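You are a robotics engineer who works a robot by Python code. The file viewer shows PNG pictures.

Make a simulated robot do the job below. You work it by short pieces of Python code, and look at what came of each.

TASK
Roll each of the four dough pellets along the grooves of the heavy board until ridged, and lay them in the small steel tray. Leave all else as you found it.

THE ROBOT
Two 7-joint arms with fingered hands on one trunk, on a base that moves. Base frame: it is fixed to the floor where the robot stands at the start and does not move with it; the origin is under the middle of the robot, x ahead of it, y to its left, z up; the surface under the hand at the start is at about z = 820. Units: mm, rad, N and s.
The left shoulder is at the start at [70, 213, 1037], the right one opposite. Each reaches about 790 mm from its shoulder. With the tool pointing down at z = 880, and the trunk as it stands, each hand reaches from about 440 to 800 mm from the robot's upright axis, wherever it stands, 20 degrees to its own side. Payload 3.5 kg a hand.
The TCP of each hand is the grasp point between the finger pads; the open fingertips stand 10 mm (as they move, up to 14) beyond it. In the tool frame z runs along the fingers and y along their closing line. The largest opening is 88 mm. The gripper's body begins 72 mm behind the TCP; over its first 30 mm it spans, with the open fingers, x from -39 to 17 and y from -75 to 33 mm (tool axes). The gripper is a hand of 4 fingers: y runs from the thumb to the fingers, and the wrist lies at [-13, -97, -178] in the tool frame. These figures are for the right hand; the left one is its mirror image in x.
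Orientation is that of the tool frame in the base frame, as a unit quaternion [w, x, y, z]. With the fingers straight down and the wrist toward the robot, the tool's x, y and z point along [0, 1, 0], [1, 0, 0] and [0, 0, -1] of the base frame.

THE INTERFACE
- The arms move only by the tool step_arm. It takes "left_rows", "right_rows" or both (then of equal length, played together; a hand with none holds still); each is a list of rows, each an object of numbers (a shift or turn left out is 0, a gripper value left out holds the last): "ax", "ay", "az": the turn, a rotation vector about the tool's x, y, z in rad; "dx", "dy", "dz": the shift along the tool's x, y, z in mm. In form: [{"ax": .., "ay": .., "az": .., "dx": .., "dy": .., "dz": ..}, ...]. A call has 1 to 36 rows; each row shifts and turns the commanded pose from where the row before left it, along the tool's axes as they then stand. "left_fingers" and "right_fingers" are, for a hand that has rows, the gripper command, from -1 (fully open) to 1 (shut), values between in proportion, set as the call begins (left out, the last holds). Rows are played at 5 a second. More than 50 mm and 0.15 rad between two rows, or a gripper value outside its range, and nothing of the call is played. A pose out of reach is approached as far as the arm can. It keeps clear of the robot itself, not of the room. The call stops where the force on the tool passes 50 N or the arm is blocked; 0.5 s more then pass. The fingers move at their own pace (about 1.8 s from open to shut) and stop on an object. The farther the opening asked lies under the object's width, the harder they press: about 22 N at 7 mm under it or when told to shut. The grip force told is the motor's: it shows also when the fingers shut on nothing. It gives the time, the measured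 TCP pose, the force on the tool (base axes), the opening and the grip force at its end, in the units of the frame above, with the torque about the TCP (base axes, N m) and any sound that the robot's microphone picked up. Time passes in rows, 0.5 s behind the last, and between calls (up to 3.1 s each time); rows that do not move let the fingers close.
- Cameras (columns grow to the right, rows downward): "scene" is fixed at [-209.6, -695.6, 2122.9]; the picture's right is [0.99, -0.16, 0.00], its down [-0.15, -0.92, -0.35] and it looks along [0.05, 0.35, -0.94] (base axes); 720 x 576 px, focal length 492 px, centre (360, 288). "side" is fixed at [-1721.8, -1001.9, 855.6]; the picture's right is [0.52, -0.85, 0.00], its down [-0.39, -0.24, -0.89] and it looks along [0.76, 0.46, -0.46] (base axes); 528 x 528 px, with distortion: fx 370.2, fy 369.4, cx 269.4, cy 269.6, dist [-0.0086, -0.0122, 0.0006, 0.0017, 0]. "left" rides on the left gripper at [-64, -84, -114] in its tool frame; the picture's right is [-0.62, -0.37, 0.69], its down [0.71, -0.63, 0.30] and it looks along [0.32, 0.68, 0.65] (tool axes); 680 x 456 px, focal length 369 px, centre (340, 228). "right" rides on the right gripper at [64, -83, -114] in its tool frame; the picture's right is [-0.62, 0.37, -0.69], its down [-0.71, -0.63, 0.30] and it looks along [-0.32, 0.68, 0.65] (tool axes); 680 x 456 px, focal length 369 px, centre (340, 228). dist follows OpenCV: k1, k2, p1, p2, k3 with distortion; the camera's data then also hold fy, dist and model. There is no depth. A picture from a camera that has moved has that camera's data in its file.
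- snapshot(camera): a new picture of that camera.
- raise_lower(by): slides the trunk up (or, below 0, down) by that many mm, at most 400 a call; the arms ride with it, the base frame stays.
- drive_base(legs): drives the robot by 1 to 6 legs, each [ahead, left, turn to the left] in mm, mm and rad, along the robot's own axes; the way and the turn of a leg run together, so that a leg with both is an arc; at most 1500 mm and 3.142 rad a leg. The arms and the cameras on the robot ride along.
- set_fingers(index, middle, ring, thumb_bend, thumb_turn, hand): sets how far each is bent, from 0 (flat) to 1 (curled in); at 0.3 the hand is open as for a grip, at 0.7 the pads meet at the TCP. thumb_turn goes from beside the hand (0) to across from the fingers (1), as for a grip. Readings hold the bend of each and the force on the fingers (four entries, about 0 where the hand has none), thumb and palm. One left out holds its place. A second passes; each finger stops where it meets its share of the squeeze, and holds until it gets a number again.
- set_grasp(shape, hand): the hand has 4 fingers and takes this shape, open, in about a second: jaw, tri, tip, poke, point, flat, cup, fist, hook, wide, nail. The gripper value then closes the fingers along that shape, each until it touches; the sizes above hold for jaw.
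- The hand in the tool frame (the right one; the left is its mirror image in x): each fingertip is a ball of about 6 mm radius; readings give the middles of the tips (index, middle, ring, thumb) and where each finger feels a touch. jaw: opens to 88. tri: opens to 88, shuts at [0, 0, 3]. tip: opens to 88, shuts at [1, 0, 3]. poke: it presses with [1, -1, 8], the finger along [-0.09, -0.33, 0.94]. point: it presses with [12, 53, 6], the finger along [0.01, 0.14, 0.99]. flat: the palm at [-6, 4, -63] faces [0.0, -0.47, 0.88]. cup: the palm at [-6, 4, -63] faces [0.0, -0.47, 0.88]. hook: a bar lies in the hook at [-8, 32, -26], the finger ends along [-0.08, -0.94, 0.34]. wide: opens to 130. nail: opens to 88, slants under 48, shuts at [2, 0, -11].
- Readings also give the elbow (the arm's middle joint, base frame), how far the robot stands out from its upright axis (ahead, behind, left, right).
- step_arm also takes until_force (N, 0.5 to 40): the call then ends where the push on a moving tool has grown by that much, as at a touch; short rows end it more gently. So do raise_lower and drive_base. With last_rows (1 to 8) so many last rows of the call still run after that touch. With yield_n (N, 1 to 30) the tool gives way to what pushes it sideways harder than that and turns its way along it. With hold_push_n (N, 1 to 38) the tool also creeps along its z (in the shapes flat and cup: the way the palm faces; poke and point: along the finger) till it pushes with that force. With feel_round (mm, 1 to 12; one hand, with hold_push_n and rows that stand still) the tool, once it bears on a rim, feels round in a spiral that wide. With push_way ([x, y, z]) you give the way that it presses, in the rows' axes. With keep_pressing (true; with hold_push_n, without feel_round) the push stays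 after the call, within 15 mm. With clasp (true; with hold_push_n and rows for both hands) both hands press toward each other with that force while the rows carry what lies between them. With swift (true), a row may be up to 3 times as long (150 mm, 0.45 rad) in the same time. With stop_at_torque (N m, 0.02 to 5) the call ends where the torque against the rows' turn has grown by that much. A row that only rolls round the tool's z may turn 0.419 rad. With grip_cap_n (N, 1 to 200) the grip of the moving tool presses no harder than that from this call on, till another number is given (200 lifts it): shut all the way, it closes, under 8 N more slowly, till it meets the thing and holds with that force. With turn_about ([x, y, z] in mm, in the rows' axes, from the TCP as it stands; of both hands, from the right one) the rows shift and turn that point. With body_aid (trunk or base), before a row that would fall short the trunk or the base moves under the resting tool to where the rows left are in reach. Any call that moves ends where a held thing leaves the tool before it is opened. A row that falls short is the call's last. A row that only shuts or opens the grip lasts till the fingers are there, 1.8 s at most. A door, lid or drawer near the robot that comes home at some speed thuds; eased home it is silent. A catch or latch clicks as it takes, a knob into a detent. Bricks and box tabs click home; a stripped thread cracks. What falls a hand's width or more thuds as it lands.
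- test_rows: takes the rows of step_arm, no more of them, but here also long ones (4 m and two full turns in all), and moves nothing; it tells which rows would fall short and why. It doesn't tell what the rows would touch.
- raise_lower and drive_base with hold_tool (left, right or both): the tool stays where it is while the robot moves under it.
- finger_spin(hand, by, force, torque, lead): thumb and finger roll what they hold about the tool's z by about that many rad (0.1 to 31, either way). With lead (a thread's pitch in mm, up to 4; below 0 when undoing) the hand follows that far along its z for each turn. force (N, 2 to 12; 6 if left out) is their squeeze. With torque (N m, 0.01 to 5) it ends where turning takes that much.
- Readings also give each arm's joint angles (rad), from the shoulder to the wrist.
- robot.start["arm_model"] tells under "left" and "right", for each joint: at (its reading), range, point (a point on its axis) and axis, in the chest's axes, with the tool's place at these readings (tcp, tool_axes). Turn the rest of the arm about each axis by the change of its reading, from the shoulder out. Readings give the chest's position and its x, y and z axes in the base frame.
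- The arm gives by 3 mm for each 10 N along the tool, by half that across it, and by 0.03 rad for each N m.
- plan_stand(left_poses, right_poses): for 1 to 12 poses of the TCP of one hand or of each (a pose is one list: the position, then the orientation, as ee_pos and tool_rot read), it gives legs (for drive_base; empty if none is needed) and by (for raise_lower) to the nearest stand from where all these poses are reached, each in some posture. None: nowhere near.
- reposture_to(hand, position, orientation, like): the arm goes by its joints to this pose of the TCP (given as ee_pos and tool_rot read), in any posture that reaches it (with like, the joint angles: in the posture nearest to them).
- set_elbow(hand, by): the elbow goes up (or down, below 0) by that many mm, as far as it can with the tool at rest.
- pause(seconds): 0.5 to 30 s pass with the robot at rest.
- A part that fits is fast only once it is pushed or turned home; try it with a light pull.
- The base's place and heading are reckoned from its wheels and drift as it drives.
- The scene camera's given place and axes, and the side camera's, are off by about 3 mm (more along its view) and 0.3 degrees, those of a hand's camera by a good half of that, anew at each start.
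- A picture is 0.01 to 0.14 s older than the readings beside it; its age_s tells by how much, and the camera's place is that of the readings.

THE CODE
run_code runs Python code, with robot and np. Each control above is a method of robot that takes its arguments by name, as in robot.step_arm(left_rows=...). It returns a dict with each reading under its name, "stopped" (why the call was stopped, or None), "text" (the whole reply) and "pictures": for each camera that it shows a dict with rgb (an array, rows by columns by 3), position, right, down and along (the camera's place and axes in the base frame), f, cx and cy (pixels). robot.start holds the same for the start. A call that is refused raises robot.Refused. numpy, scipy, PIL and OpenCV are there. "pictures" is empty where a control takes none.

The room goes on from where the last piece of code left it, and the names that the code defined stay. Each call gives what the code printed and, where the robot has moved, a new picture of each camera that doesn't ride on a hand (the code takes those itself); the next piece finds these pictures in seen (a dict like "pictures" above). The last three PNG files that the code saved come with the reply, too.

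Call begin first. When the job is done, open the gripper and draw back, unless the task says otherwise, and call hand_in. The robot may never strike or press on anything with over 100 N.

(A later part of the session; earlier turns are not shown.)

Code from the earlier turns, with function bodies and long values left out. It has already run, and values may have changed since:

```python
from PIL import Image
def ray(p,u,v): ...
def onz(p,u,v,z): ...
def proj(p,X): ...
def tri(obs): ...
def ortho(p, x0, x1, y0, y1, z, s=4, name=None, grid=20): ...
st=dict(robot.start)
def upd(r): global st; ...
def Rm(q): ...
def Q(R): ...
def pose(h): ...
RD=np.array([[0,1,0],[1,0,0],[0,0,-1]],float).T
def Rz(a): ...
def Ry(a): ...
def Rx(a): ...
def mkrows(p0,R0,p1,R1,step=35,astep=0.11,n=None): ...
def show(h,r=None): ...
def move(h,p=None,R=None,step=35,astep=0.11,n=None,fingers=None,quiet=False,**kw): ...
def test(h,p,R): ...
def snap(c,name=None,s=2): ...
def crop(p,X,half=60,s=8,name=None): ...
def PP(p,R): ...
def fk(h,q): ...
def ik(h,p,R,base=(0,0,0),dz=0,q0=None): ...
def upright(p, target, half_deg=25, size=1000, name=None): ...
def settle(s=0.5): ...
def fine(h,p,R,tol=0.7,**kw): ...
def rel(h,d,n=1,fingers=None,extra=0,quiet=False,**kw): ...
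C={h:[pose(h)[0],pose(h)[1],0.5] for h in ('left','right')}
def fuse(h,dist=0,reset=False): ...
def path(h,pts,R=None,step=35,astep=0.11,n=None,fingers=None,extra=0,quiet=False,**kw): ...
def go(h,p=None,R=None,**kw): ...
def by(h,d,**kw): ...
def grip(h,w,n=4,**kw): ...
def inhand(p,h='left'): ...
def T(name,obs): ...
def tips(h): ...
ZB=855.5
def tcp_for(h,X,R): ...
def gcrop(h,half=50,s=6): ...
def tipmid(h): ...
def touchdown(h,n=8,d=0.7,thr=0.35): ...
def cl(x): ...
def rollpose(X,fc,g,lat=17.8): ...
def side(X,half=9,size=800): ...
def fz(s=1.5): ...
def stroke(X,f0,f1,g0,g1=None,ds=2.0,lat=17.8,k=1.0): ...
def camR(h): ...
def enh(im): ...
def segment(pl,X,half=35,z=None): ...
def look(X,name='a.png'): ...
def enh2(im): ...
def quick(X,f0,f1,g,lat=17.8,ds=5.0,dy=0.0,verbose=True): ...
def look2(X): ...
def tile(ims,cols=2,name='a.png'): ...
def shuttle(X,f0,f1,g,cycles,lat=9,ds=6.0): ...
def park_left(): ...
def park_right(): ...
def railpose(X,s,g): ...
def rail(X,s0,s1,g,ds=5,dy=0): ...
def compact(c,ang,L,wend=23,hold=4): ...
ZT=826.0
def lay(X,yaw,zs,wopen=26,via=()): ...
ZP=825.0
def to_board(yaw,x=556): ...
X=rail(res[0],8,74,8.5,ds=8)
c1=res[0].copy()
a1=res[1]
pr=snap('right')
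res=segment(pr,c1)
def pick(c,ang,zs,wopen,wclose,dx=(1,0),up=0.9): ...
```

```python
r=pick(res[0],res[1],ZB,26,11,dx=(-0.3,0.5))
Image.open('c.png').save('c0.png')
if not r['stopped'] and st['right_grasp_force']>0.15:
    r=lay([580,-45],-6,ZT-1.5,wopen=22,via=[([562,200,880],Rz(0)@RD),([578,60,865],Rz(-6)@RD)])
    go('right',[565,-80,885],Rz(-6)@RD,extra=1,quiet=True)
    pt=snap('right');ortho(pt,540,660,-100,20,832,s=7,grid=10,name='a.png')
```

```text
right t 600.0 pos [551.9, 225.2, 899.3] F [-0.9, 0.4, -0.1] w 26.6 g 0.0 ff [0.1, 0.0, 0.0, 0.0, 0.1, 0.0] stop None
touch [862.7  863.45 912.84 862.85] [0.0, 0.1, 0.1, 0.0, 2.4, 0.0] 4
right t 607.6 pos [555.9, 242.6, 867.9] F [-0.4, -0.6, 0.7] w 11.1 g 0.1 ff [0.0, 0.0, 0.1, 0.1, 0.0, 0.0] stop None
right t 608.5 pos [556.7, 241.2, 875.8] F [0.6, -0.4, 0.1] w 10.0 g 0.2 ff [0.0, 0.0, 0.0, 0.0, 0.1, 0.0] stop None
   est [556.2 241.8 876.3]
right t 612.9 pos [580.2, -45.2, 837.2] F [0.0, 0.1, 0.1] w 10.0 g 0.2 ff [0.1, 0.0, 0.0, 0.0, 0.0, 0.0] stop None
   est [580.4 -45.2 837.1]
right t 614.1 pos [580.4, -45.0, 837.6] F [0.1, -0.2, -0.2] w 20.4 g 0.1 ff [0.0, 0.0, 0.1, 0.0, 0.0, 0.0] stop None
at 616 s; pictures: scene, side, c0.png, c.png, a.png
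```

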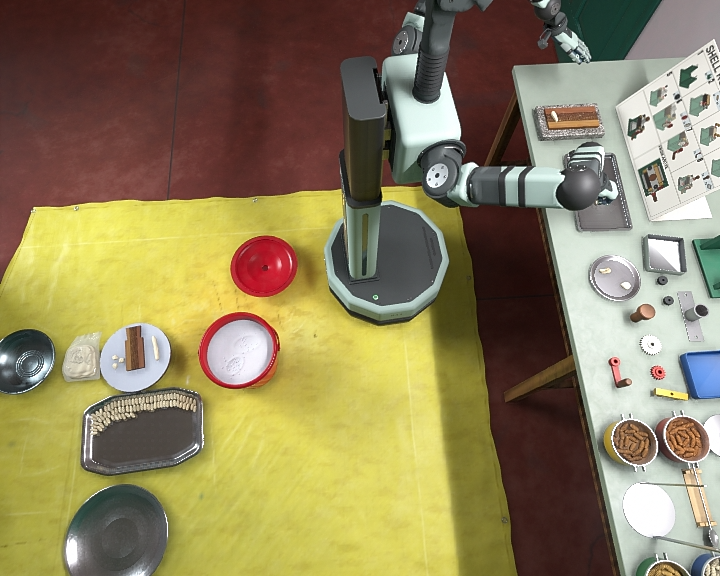

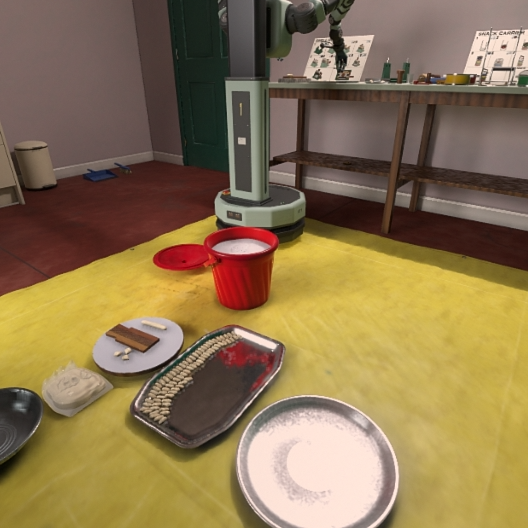

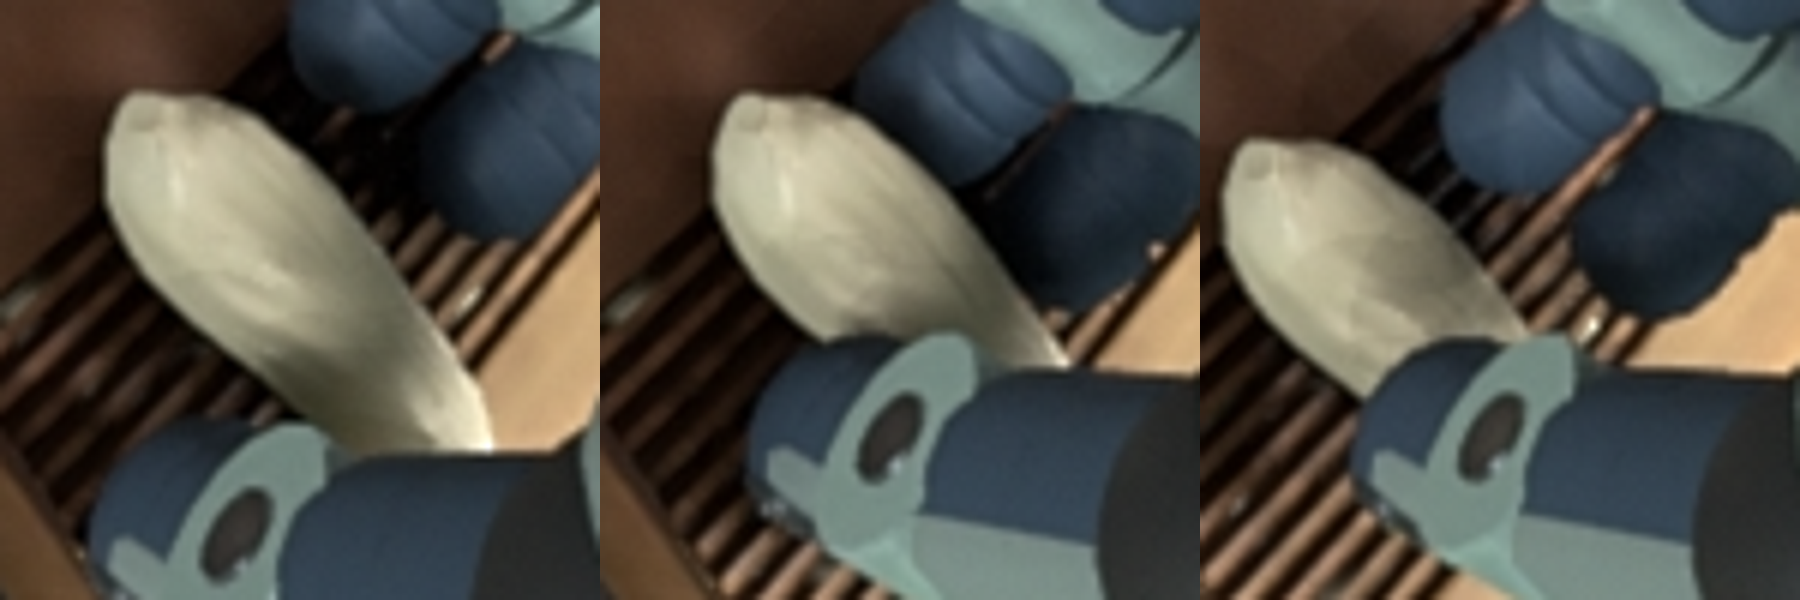

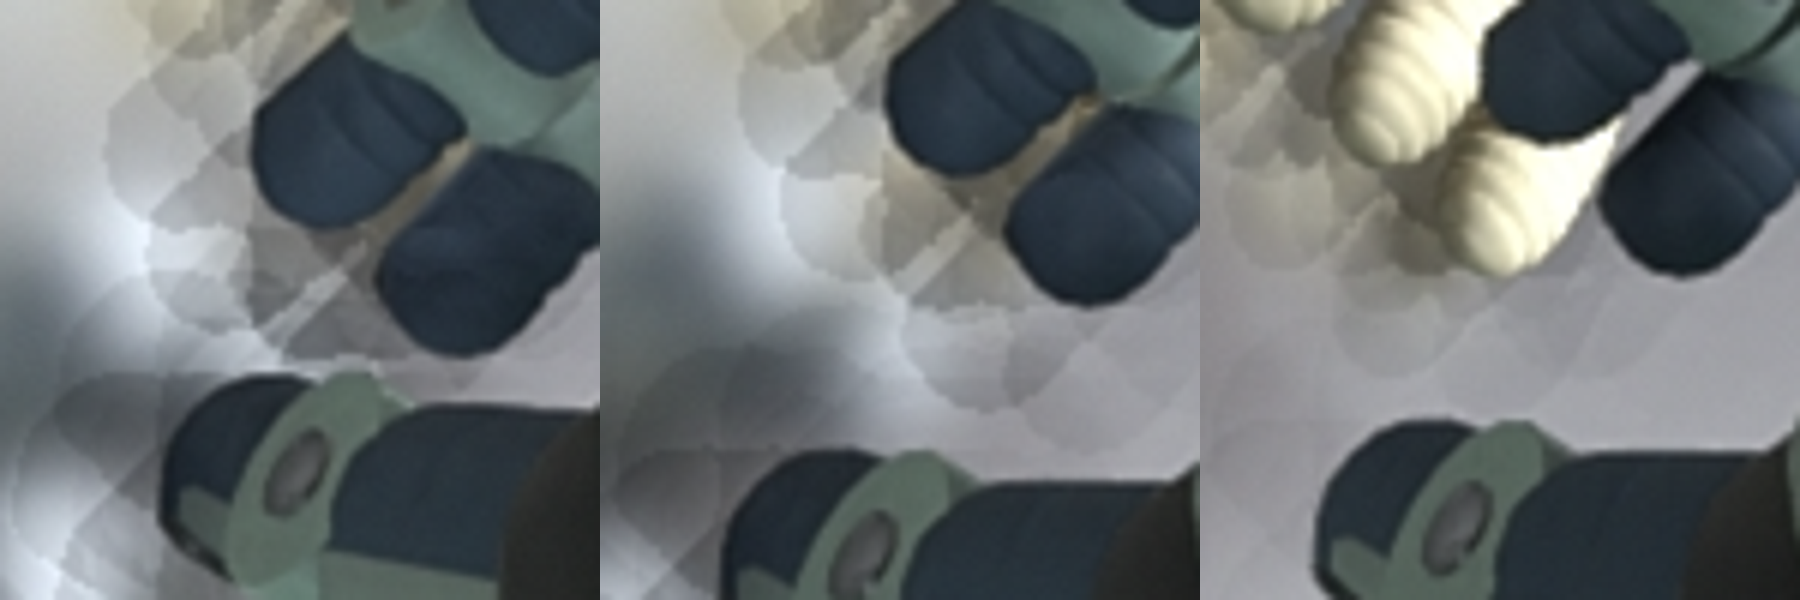

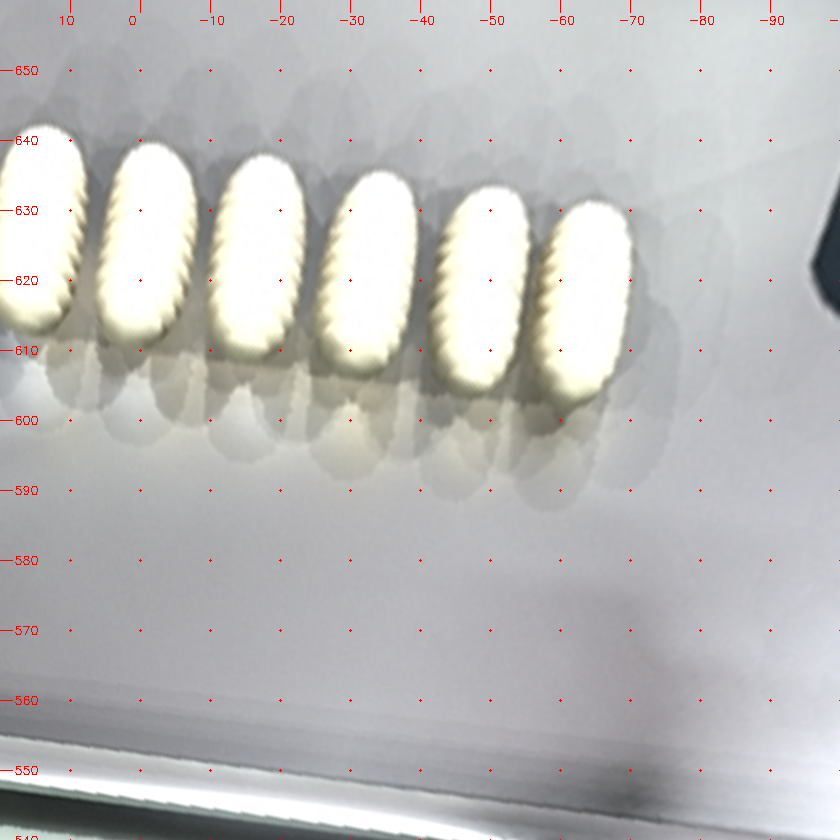

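```python
import inspect
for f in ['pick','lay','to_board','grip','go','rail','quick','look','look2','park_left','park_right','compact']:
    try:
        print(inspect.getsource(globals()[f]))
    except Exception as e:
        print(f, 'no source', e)
show()
```

```text
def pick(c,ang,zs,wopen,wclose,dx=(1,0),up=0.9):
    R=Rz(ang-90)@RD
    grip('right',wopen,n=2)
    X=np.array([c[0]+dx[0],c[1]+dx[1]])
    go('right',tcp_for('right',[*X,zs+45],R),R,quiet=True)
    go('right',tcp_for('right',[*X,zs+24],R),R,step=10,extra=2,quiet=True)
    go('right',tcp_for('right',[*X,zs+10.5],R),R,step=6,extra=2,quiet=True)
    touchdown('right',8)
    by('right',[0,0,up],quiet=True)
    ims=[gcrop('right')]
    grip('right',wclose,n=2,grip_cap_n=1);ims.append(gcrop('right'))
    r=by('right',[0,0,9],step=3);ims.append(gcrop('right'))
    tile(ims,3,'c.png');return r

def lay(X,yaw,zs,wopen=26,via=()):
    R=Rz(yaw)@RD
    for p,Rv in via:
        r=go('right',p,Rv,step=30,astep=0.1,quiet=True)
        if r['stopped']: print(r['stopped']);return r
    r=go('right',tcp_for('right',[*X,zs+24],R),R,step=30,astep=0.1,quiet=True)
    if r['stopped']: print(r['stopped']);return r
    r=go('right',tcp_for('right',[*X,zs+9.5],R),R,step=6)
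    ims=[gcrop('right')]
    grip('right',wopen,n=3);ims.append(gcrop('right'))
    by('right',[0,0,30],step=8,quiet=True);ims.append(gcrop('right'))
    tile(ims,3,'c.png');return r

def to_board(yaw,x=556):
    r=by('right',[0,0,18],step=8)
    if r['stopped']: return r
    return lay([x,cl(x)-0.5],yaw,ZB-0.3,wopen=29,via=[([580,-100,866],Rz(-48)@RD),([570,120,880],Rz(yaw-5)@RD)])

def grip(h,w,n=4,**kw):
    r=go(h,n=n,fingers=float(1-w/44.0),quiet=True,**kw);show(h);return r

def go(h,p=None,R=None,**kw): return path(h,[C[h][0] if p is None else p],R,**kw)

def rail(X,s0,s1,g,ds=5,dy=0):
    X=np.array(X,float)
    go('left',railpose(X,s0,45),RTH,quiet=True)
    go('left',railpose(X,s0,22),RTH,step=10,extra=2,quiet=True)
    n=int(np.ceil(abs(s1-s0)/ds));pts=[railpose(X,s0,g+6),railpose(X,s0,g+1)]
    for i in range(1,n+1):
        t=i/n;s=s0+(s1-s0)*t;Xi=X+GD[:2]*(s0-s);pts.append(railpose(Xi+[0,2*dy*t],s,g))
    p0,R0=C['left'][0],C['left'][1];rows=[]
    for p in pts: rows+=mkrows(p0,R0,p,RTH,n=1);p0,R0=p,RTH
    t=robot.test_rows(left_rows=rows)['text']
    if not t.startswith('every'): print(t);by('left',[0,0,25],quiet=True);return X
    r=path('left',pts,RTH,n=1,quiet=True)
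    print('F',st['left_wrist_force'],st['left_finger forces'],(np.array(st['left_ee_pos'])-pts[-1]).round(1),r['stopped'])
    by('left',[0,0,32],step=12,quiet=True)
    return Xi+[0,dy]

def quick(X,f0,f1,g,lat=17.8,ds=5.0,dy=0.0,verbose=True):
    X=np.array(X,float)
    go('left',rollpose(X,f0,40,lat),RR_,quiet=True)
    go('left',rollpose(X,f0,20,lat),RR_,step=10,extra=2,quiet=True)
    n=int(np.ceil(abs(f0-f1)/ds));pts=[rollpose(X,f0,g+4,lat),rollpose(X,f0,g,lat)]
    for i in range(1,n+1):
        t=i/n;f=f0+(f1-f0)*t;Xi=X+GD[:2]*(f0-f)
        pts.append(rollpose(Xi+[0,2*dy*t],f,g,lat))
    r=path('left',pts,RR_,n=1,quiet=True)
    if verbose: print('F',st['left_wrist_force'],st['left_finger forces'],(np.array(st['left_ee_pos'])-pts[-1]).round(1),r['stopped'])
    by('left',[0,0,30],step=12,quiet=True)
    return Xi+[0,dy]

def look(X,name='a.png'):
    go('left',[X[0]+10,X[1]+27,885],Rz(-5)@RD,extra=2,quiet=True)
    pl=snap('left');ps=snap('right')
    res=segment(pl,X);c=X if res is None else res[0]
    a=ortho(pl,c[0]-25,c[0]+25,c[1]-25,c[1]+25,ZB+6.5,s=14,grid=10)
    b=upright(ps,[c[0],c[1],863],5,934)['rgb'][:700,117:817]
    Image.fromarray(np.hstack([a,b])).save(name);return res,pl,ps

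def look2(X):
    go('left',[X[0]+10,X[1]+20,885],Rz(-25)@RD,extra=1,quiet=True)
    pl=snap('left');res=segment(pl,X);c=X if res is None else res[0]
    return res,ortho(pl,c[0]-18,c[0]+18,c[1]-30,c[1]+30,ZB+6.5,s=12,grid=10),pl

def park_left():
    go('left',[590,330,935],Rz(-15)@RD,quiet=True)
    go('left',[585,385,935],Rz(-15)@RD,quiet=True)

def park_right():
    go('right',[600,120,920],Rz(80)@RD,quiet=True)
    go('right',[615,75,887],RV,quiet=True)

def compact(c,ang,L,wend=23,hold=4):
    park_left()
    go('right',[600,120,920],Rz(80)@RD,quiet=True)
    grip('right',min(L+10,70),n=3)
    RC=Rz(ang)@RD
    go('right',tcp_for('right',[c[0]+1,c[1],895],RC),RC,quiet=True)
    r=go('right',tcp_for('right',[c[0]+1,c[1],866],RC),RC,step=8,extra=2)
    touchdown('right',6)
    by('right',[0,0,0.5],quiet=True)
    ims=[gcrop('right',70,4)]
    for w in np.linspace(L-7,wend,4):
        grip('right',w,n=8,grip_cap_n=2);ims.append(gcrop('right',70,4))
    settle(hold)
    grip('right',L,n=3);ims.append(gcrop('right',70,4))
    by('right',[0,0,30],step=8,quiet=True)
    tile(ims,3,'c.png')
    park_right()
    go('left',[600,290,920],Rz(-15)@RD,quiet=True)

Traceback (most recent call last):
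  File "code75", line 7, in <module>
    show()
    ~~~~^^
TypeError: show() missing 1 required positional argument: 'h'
at 616 s; pictures: none, as the robot has not moved
```

```python
show('right');show('left')
go('right',[570,20,915],Rz(-5)@RD,quiet=True)
go('right',[570,150,920],Rz(-5)@RD,quiet=True)
go('right',[556,235,900],Rz(0)@RD,extra=2)
p=snap('right')
Image.fromarray(p['rgb']).save('a.png')
Image.fromarray(ortho(p,525,590,205,275,ZB+6.5,s=12,grid=10)).save('b.png')
print(segment(p,[556,240.6]))
```

```text
right t 616.2 pos [566.2, -79.5, 885.5] F [1.1, -0.2, -0.1] w 20.4 g 0.0 ff [0.1, 0.1, 0.1, 0.0, 0.0, 0.0] stop None
left t 616.2 pos [583.6, 386.5, 934.1] F [-0.2, -0.1, 0.0] w 30.1 g 0.1 ff [0.0, 0.1, 0.0, 0.0, 0.0, 0.1] stop None
right t 619.9 pos [556.0, 232.5, 898.4] F [-0.2, -0.5, 0.3] w 20.4 g 0.0 ff [0.1, 0.0, 0.0, 0.0, 0.1, 0.0] stop None
   est [556.  233.5 899.1]
pellet c [555.4 239.9] off centre line -1.2 axis 99.0 L 39.8 W 14.9
(array([555.41, 239.95]), np.float64(99.04485397864035), np.float64(39.83167124678339), np.float64(14.85529445423493))
at 620 s; pictures: scene, side, a.png, b.png
```

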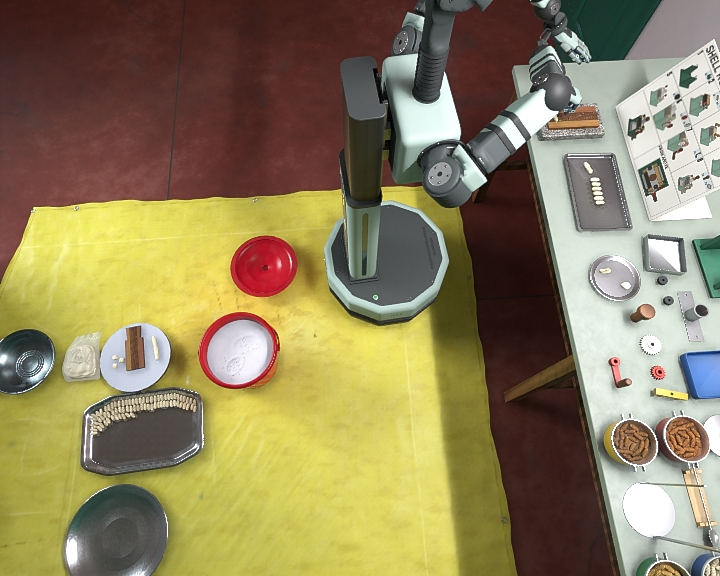

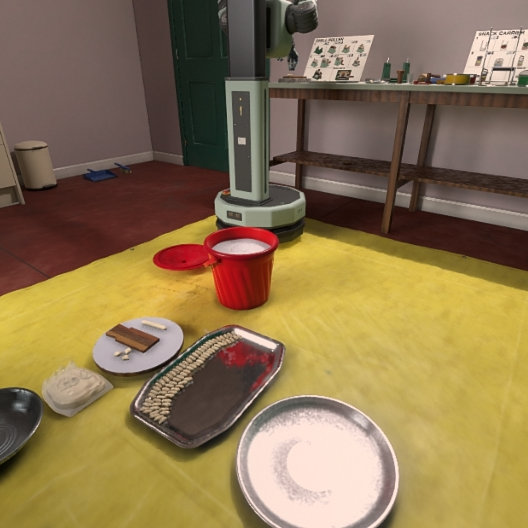

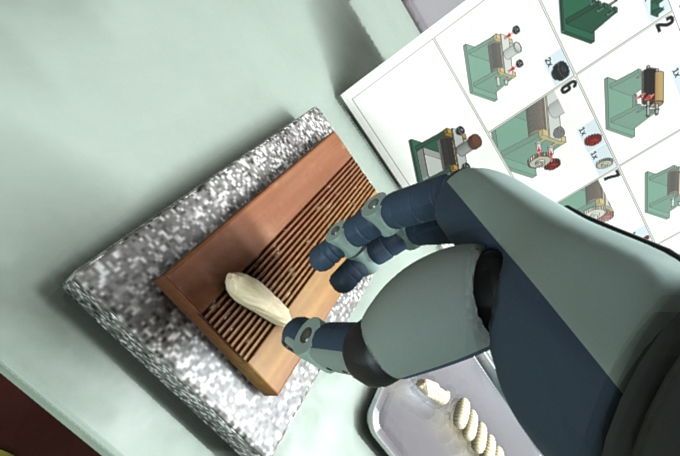

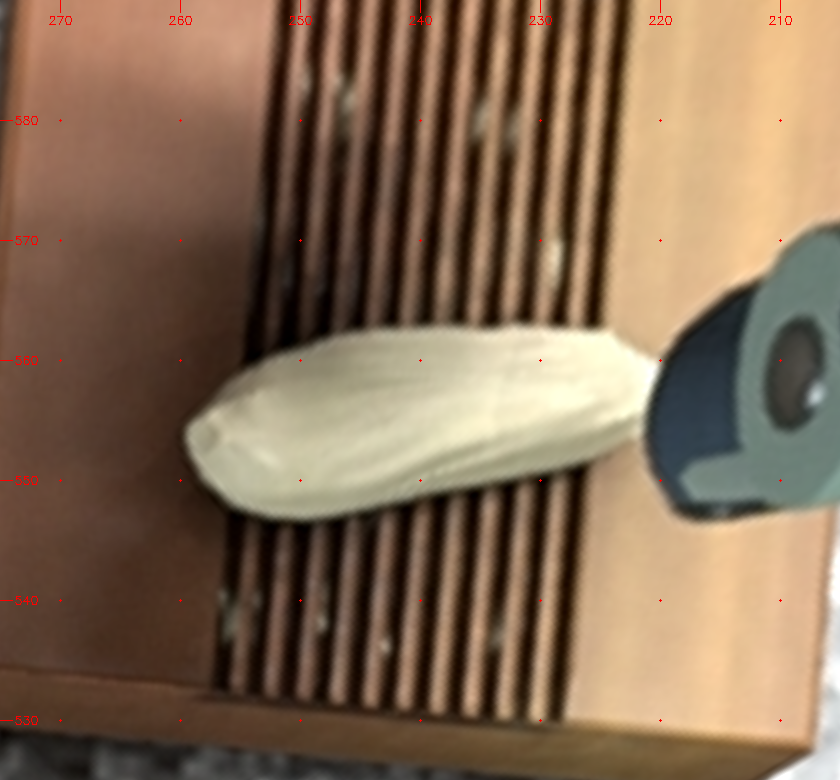

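```python
r=pick([555.4,241.5],99,ZB+0.5,25,9.5,dx=(0.5,0),up=0.4)
```

```text
right t 620.7 pos [556.1, 232.7, 898.6] F [0.6, 1.1, -0.2] w 23.1 g 0.1 ff [0.0, 0.0, 0.0, 0.0, 0.0, 0.0] stop None
touch [862.92 863.54 914.33 864.3 ] [1.0, 0.0, 0.1, 0.1, 0.3, 0.0] 4
right t 628.6 pos [556.7, 241.8, 867.0] F [-0.2, -0.2, 1.3] w 11.4 g 0.1 ff [0.1, 0.0, 0.0, 0.0, 1.8, 0.0] stop None
right t 629.6 pos [556.8, 242.2, 875.4] F [-0.3, -0.4, 0.8] w 10.7 g 0.0 ff [0.0, 0.0, 0.0, 0.0, 0.1, 0.0] stop None
   est [556.3 242.  875.7]
at 630 s; pictures: scene, side, c.png
```

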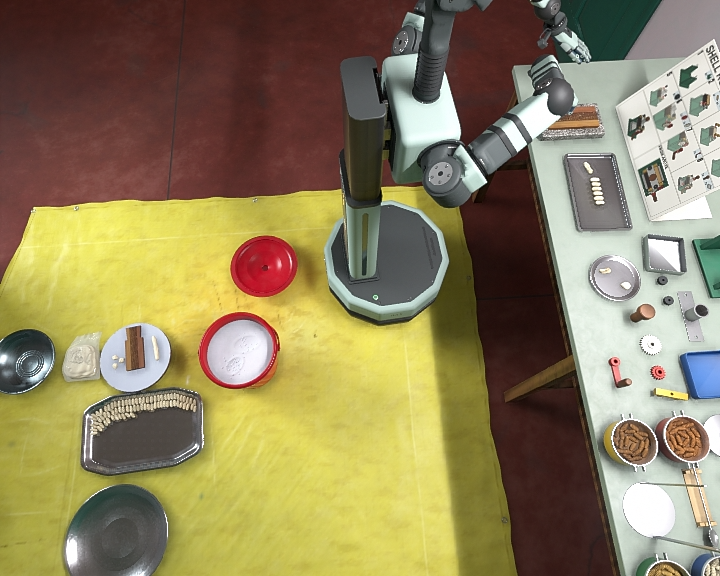

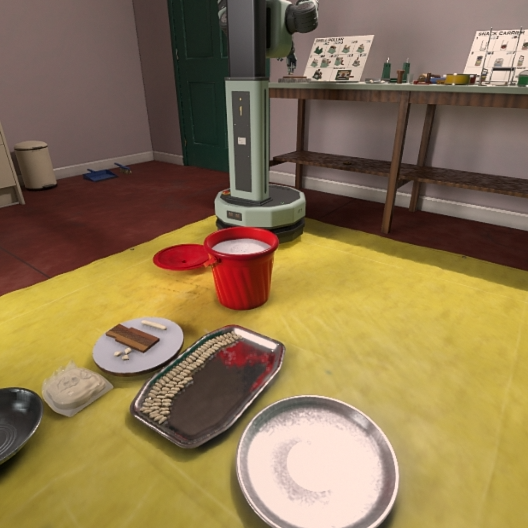

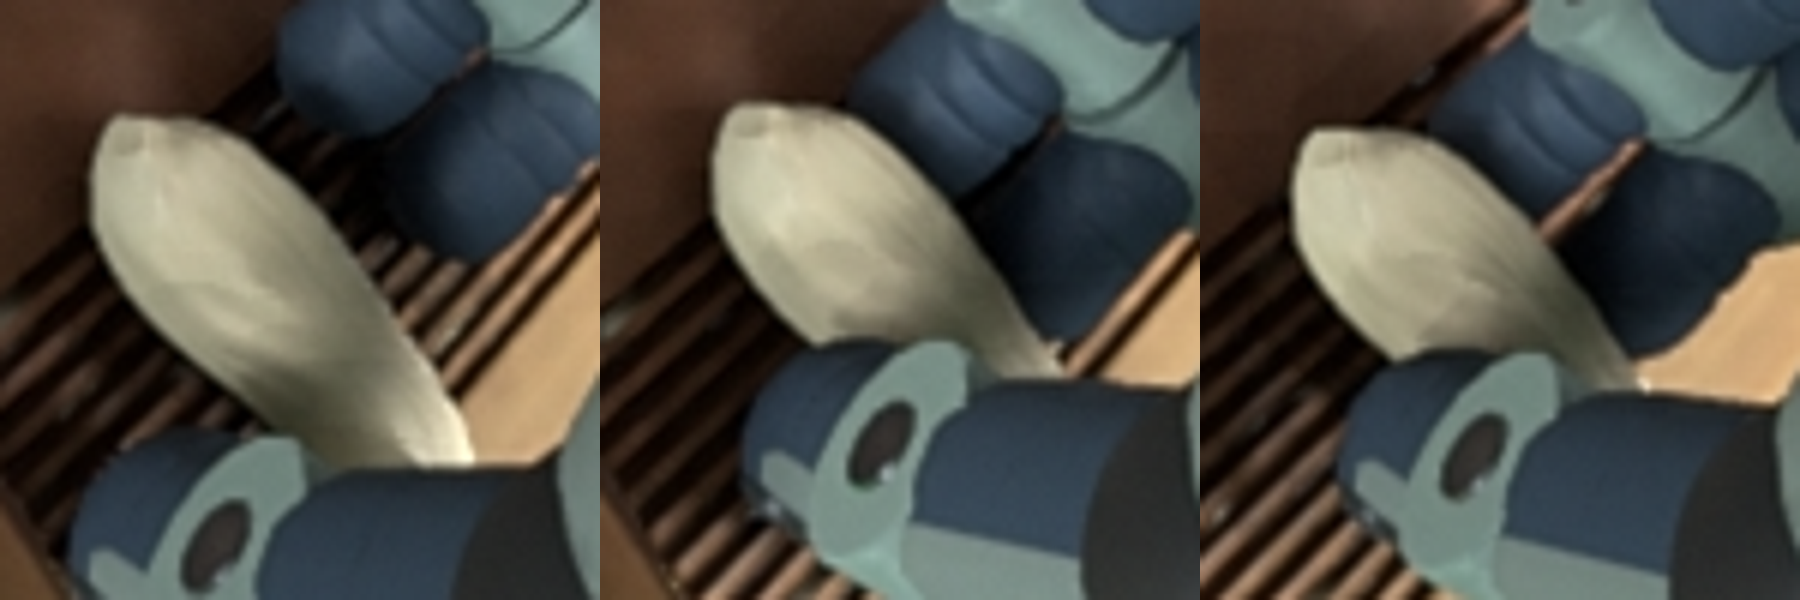

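```python
pl=snap('left')
a=upright(pl,[556,241,868],12,900)['rgb']
b=gcrop('right')
Image.fromarray(a).save('a.png');Image.fromarray(b).save('b.png')
print(pl['position']);show('right');print(tips('right'))
```

```text
Traceback (most recent call last):
  File "code78", line 4, in <module>
    Image.fromarray(a).save('a.png');Image.fromarray(b).save('b.png')
                                     ~~~~~~~~~~~~~~~^^^
TypeError: a bytes-like object is required, not 'Image'
at 630 s; pictures: a.png
```

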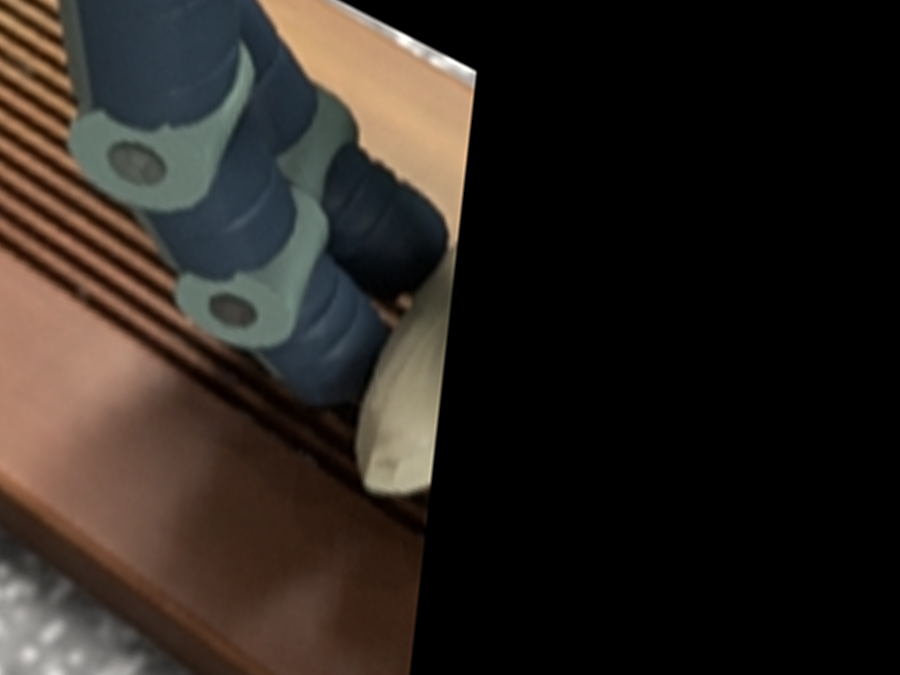

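```python
ims=[gcrop('right')]
by('right',[0,-8,0],step=8,quiet=True);by('right',[0,4,-1],step=8,quiet=True);ims.append(gcrop('right'))
settle(3);ims.append(gcrop('right'));show('right')
tile(ims,3,'c.png')
```

```text
right t 633.9 pos [555.6, 238.2, 874.8] F [-0.8, 0.9, 0.6] w 10.7 g 0.1 ff [0.1, 0.0, 0.1, 0.0, 0.0, 0.0] stop None
at 634 s; pictures: scene, side, c.png
```

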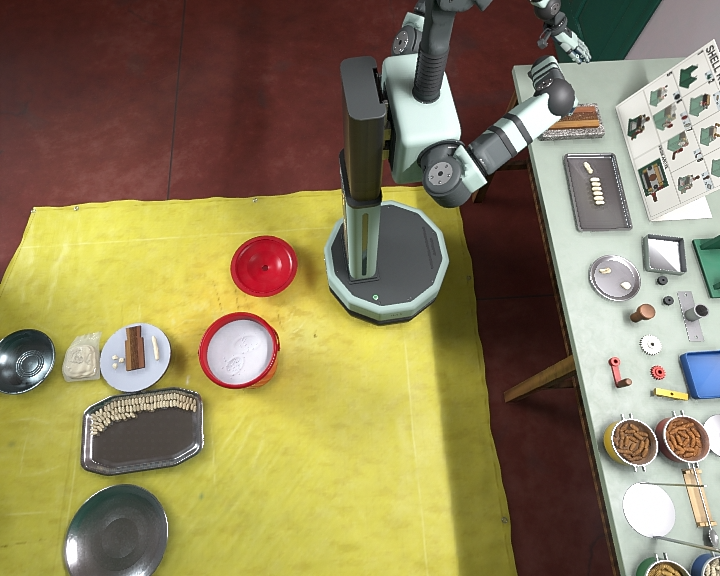

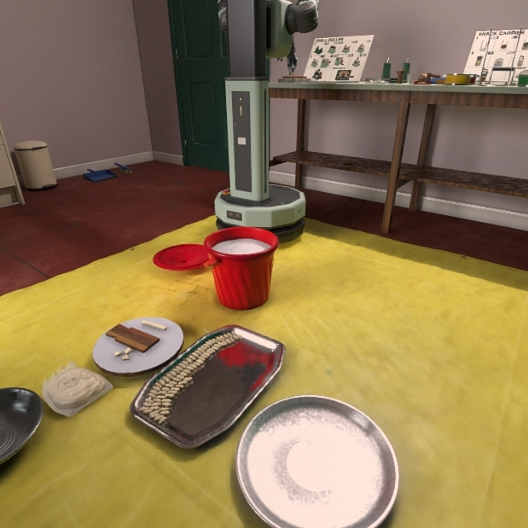

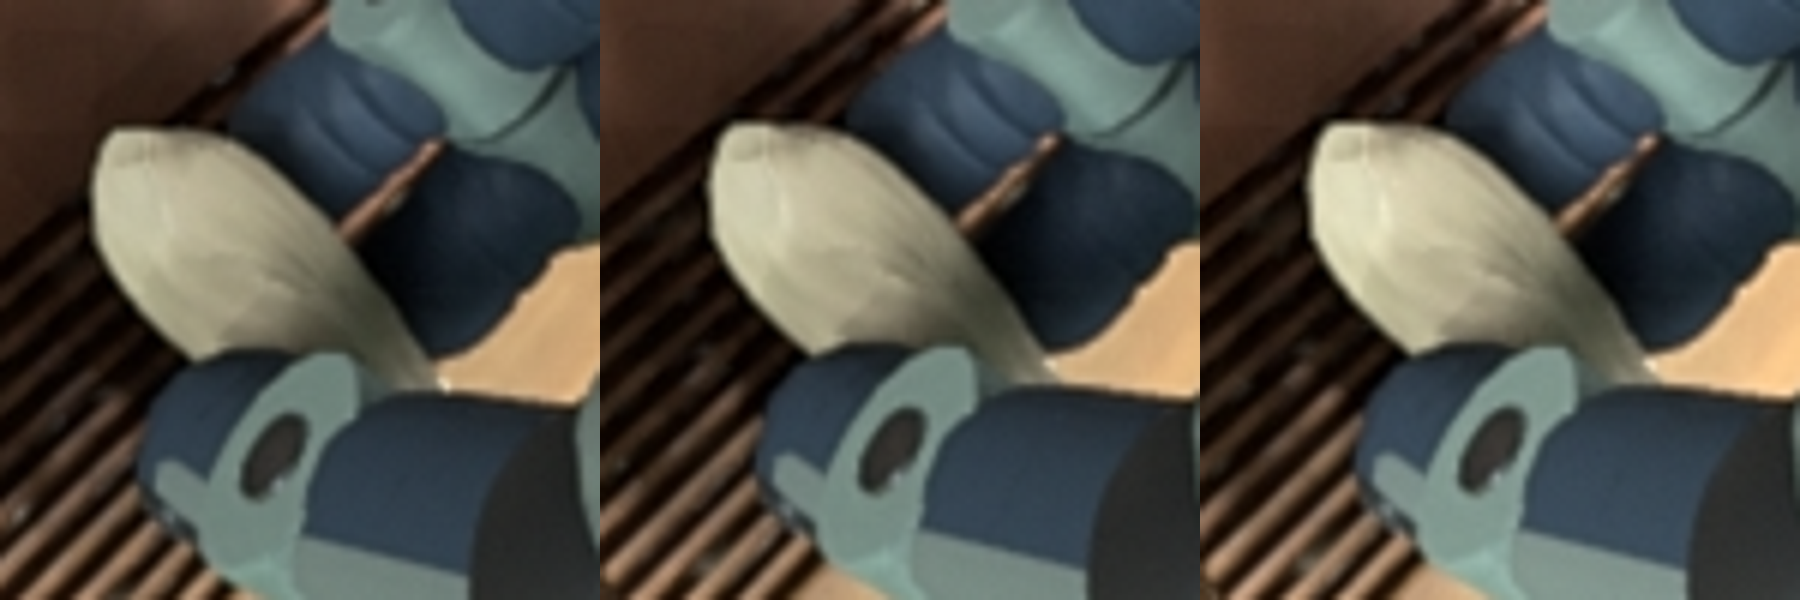

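```python
go('right',[562,200,878],Rz(3)@RD,step=15,astep=0.05,quiet=True)
go('right',[580,80,866],Rz(-3)@RD,step=20,astep=0.05,quiet=True)
gcrop('right').save('b.png')
r=lay([582,-40],-6,ZT-1.0,wopen=20,via=[([580,20,862],Rz(-6)@RD)])
go('right',[575,-60,890],Rz(-6)@RD,extra=1,quiet=True)
p=snap('right');ortho(p,520,720,-150,110,ZT+6,s=4,name='a.png')
```

```text
right t 639.9 pos [580.2, -42.6, 837.3] F [-0.6, -0.3, 0.2] w 10.6 g 0.1 ff [0.1, 0.0, 0.0, 0.0, 0.1, 0.0] stop None
   est [581.3 -40.7 837.1]
right t 641.0 pos [580.2, -42.1, 837.8] F [0.1, -0.3, 0.8] w 17.3 g 0.1 ff [0.0, 0.0, 0.0, 0.0, 0.1, 0.0] stop None
at 643 s; pictures: scene, side, b.png, c.png, a.png
```

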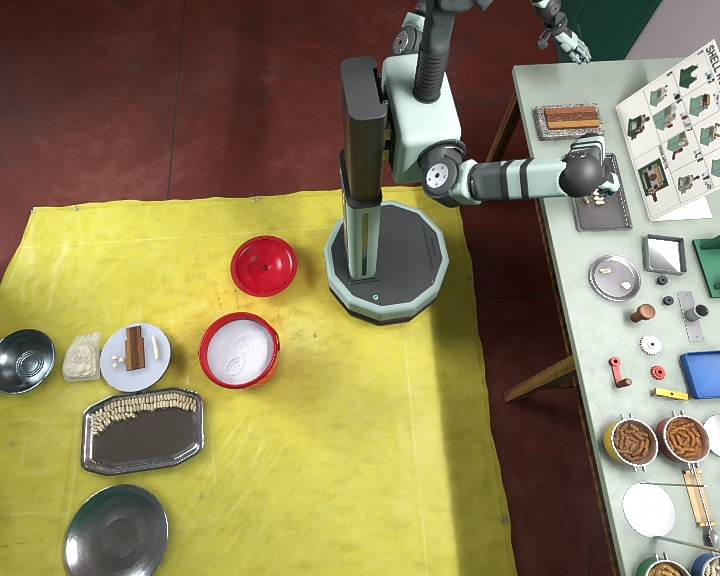

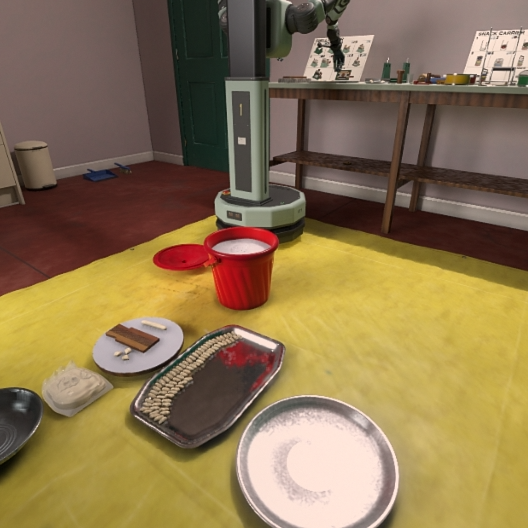

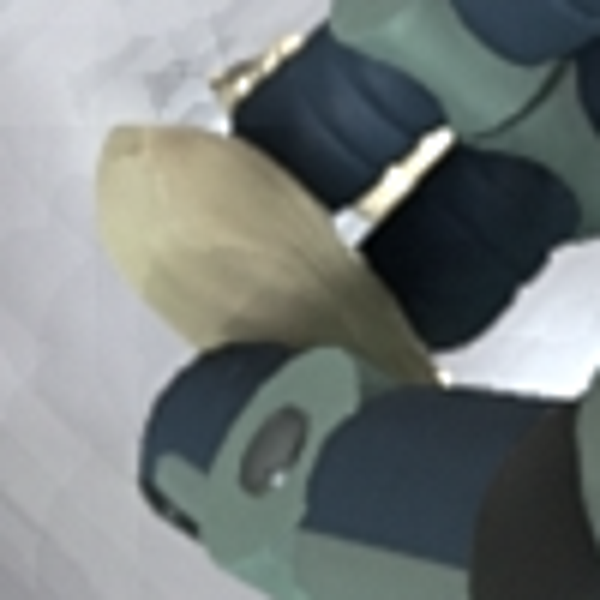

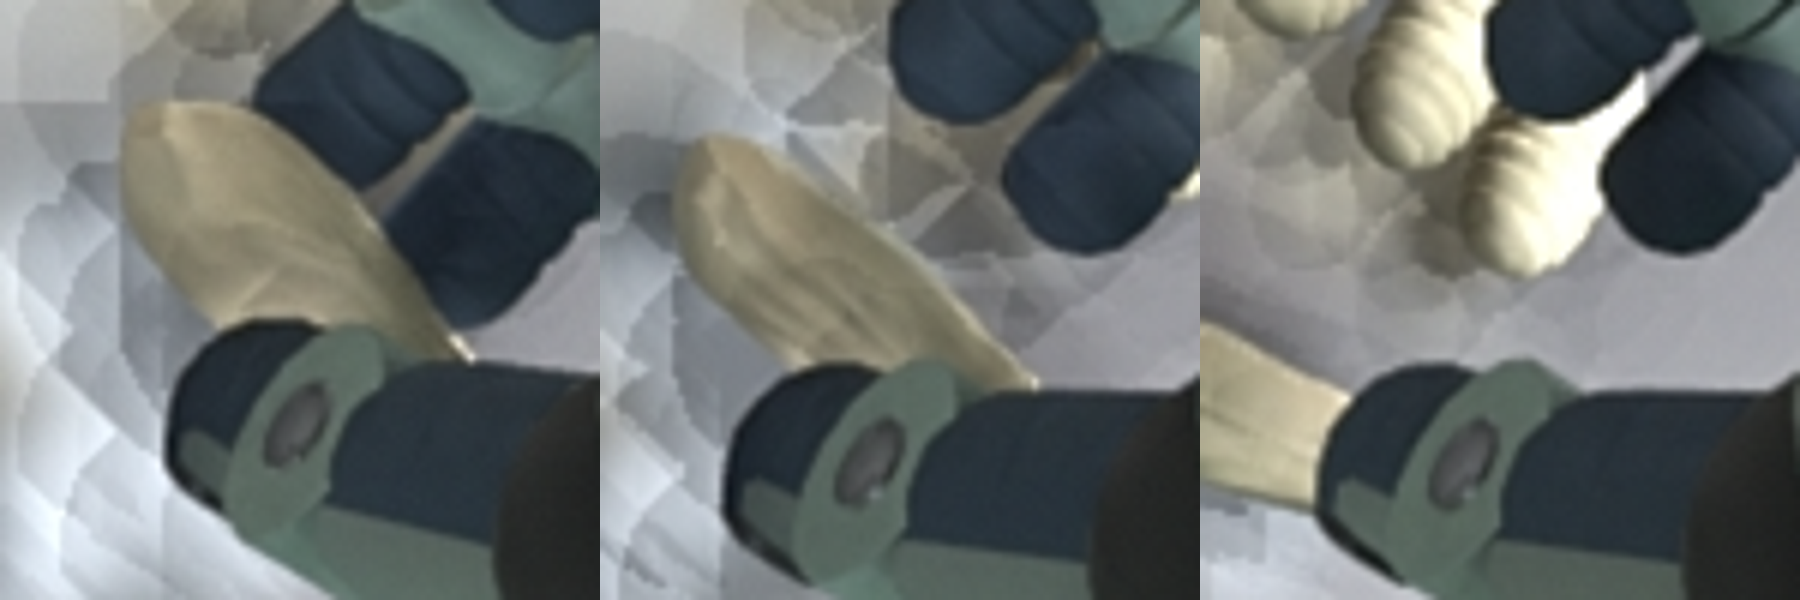

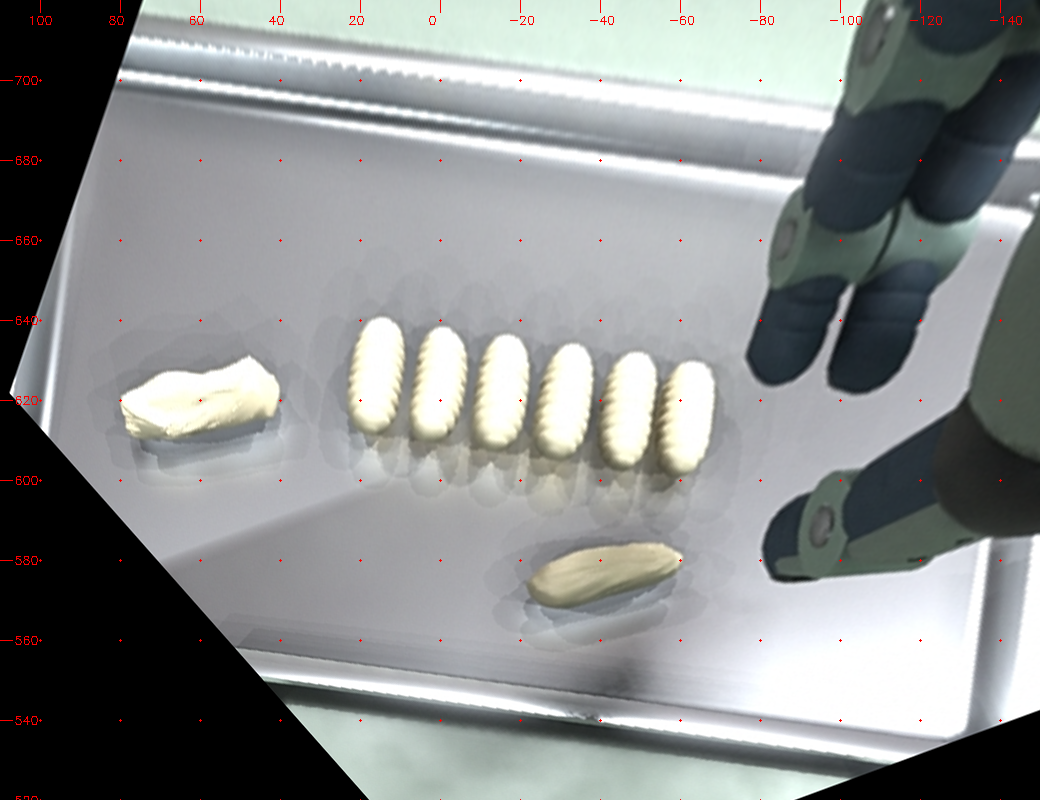

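```python
go('right',[575,-150,920],Rz(-30)@RD,quiet=True)
go('right',[556,-300,880],Rz(-88)@RD,extra=2)
p=snap('right');Image.fromarray(p['rgb']).save('b.png')
ortho(p,525,640,-355,-240,ZP+7,s=8,name='a.png',grid=10)
for yaw in (-100,-105,-112):
    R=Rz(yaw)@RD
    rows=mkrows(C['right'][0],C['right'][1],tcp_for('right',[602.5,-327.5,ZP+7],R),R)
    print(yaw,robot.test_rows(right_rows=rows)['text'])
```

```text
right t 647.2 pos [557.6, -302.9, 881.5] F [0.1, 0.1, -0.3] w 17.3 g 0.1 ff [0.1, 0.1, 0.0, 0.1, 0.0, 0.0] stop None
   est [ 557.5 -302.6  881.4]
-100 every row is in reach
right fingertips at the last pose, as now bent (base frame): [[606.0, -343.0, 831.0], [592.0, -341.0, 831.0], [582.0, -317.0, 880.0], [605.0, -310.0, 831.0]]
-105 every row is in reach
right fingertips at the last pose, as now bent (base frame): [[604.0, -344.0, 831.0], [591.0, -340.0, 831.0], [583.0, -315.0, 880.0], [606.0, -310.0, 831.0]]
-112 every row is in reach
right fingertips at the last pose, as now bent (base frame): [[602.0, -344.0, 831.0], [589.0, -339.0, 831.0], [585.0, -313.0, 880.0], [608.0, -311.0, 831.0]]
at 647 s; pictures: scene, side, b.png, a.png
```

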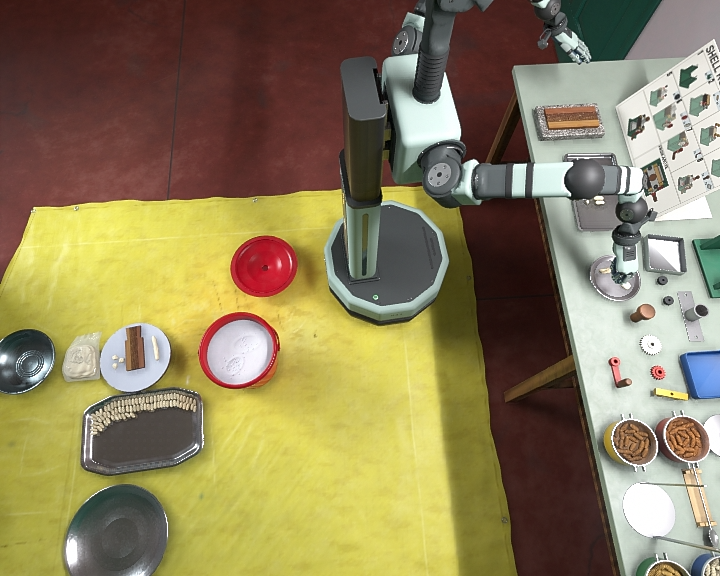

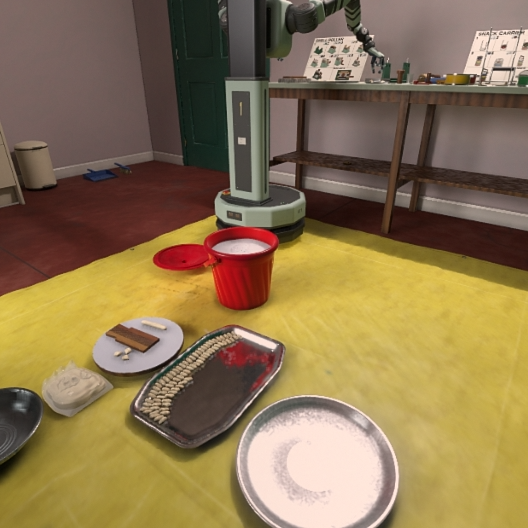

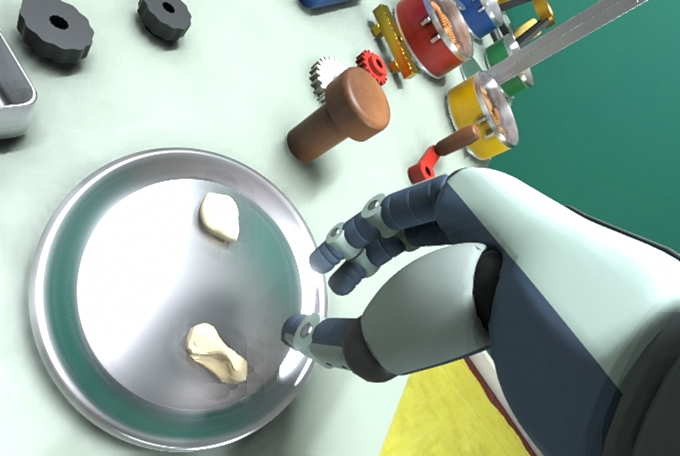

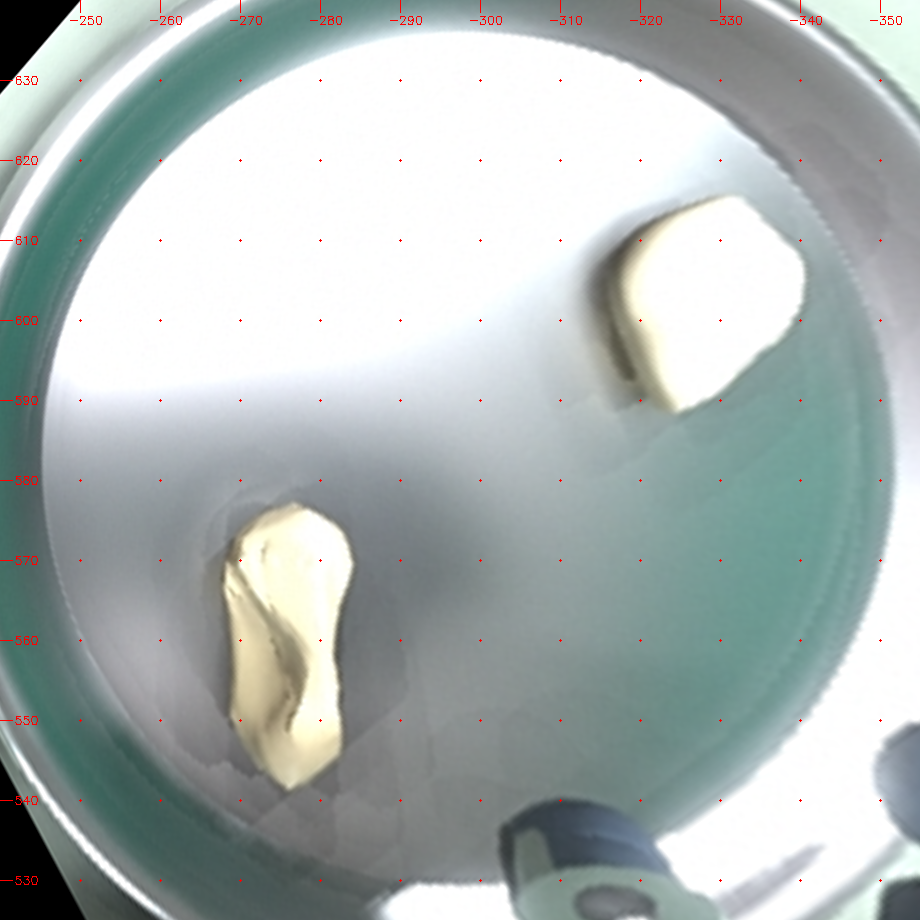

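```python
go('right',[575,-150,920],Rz(-30)@RD,quiet=True)
ims=[]
for (P_,yaw) in [([665,20,872],-10),([640,0,872],-35),([660,75,872],30)]:
    go('right',P_,Rz(yaw)@RD,extra=2,quiet=True)
    p=snap('right');print(np.round(p['position']))
    ims.append(Image.fromarray(upright(p,[620,60,832],10,600)['rgb']))
go('right',[610,-90,875],Rz(-10)@RD,extra=2,quiet=True)
p=snap('right');ims.append(Image.fromarray(upright(p,[578,-42,832],10,600)['rgb']))
tile(ims,2,'c.png')
```

```text
[593.  97. 989.]
[607. 101. 987.]
[556.  88. 985.]
at 657 s; pictures: scene, side, c.png
```

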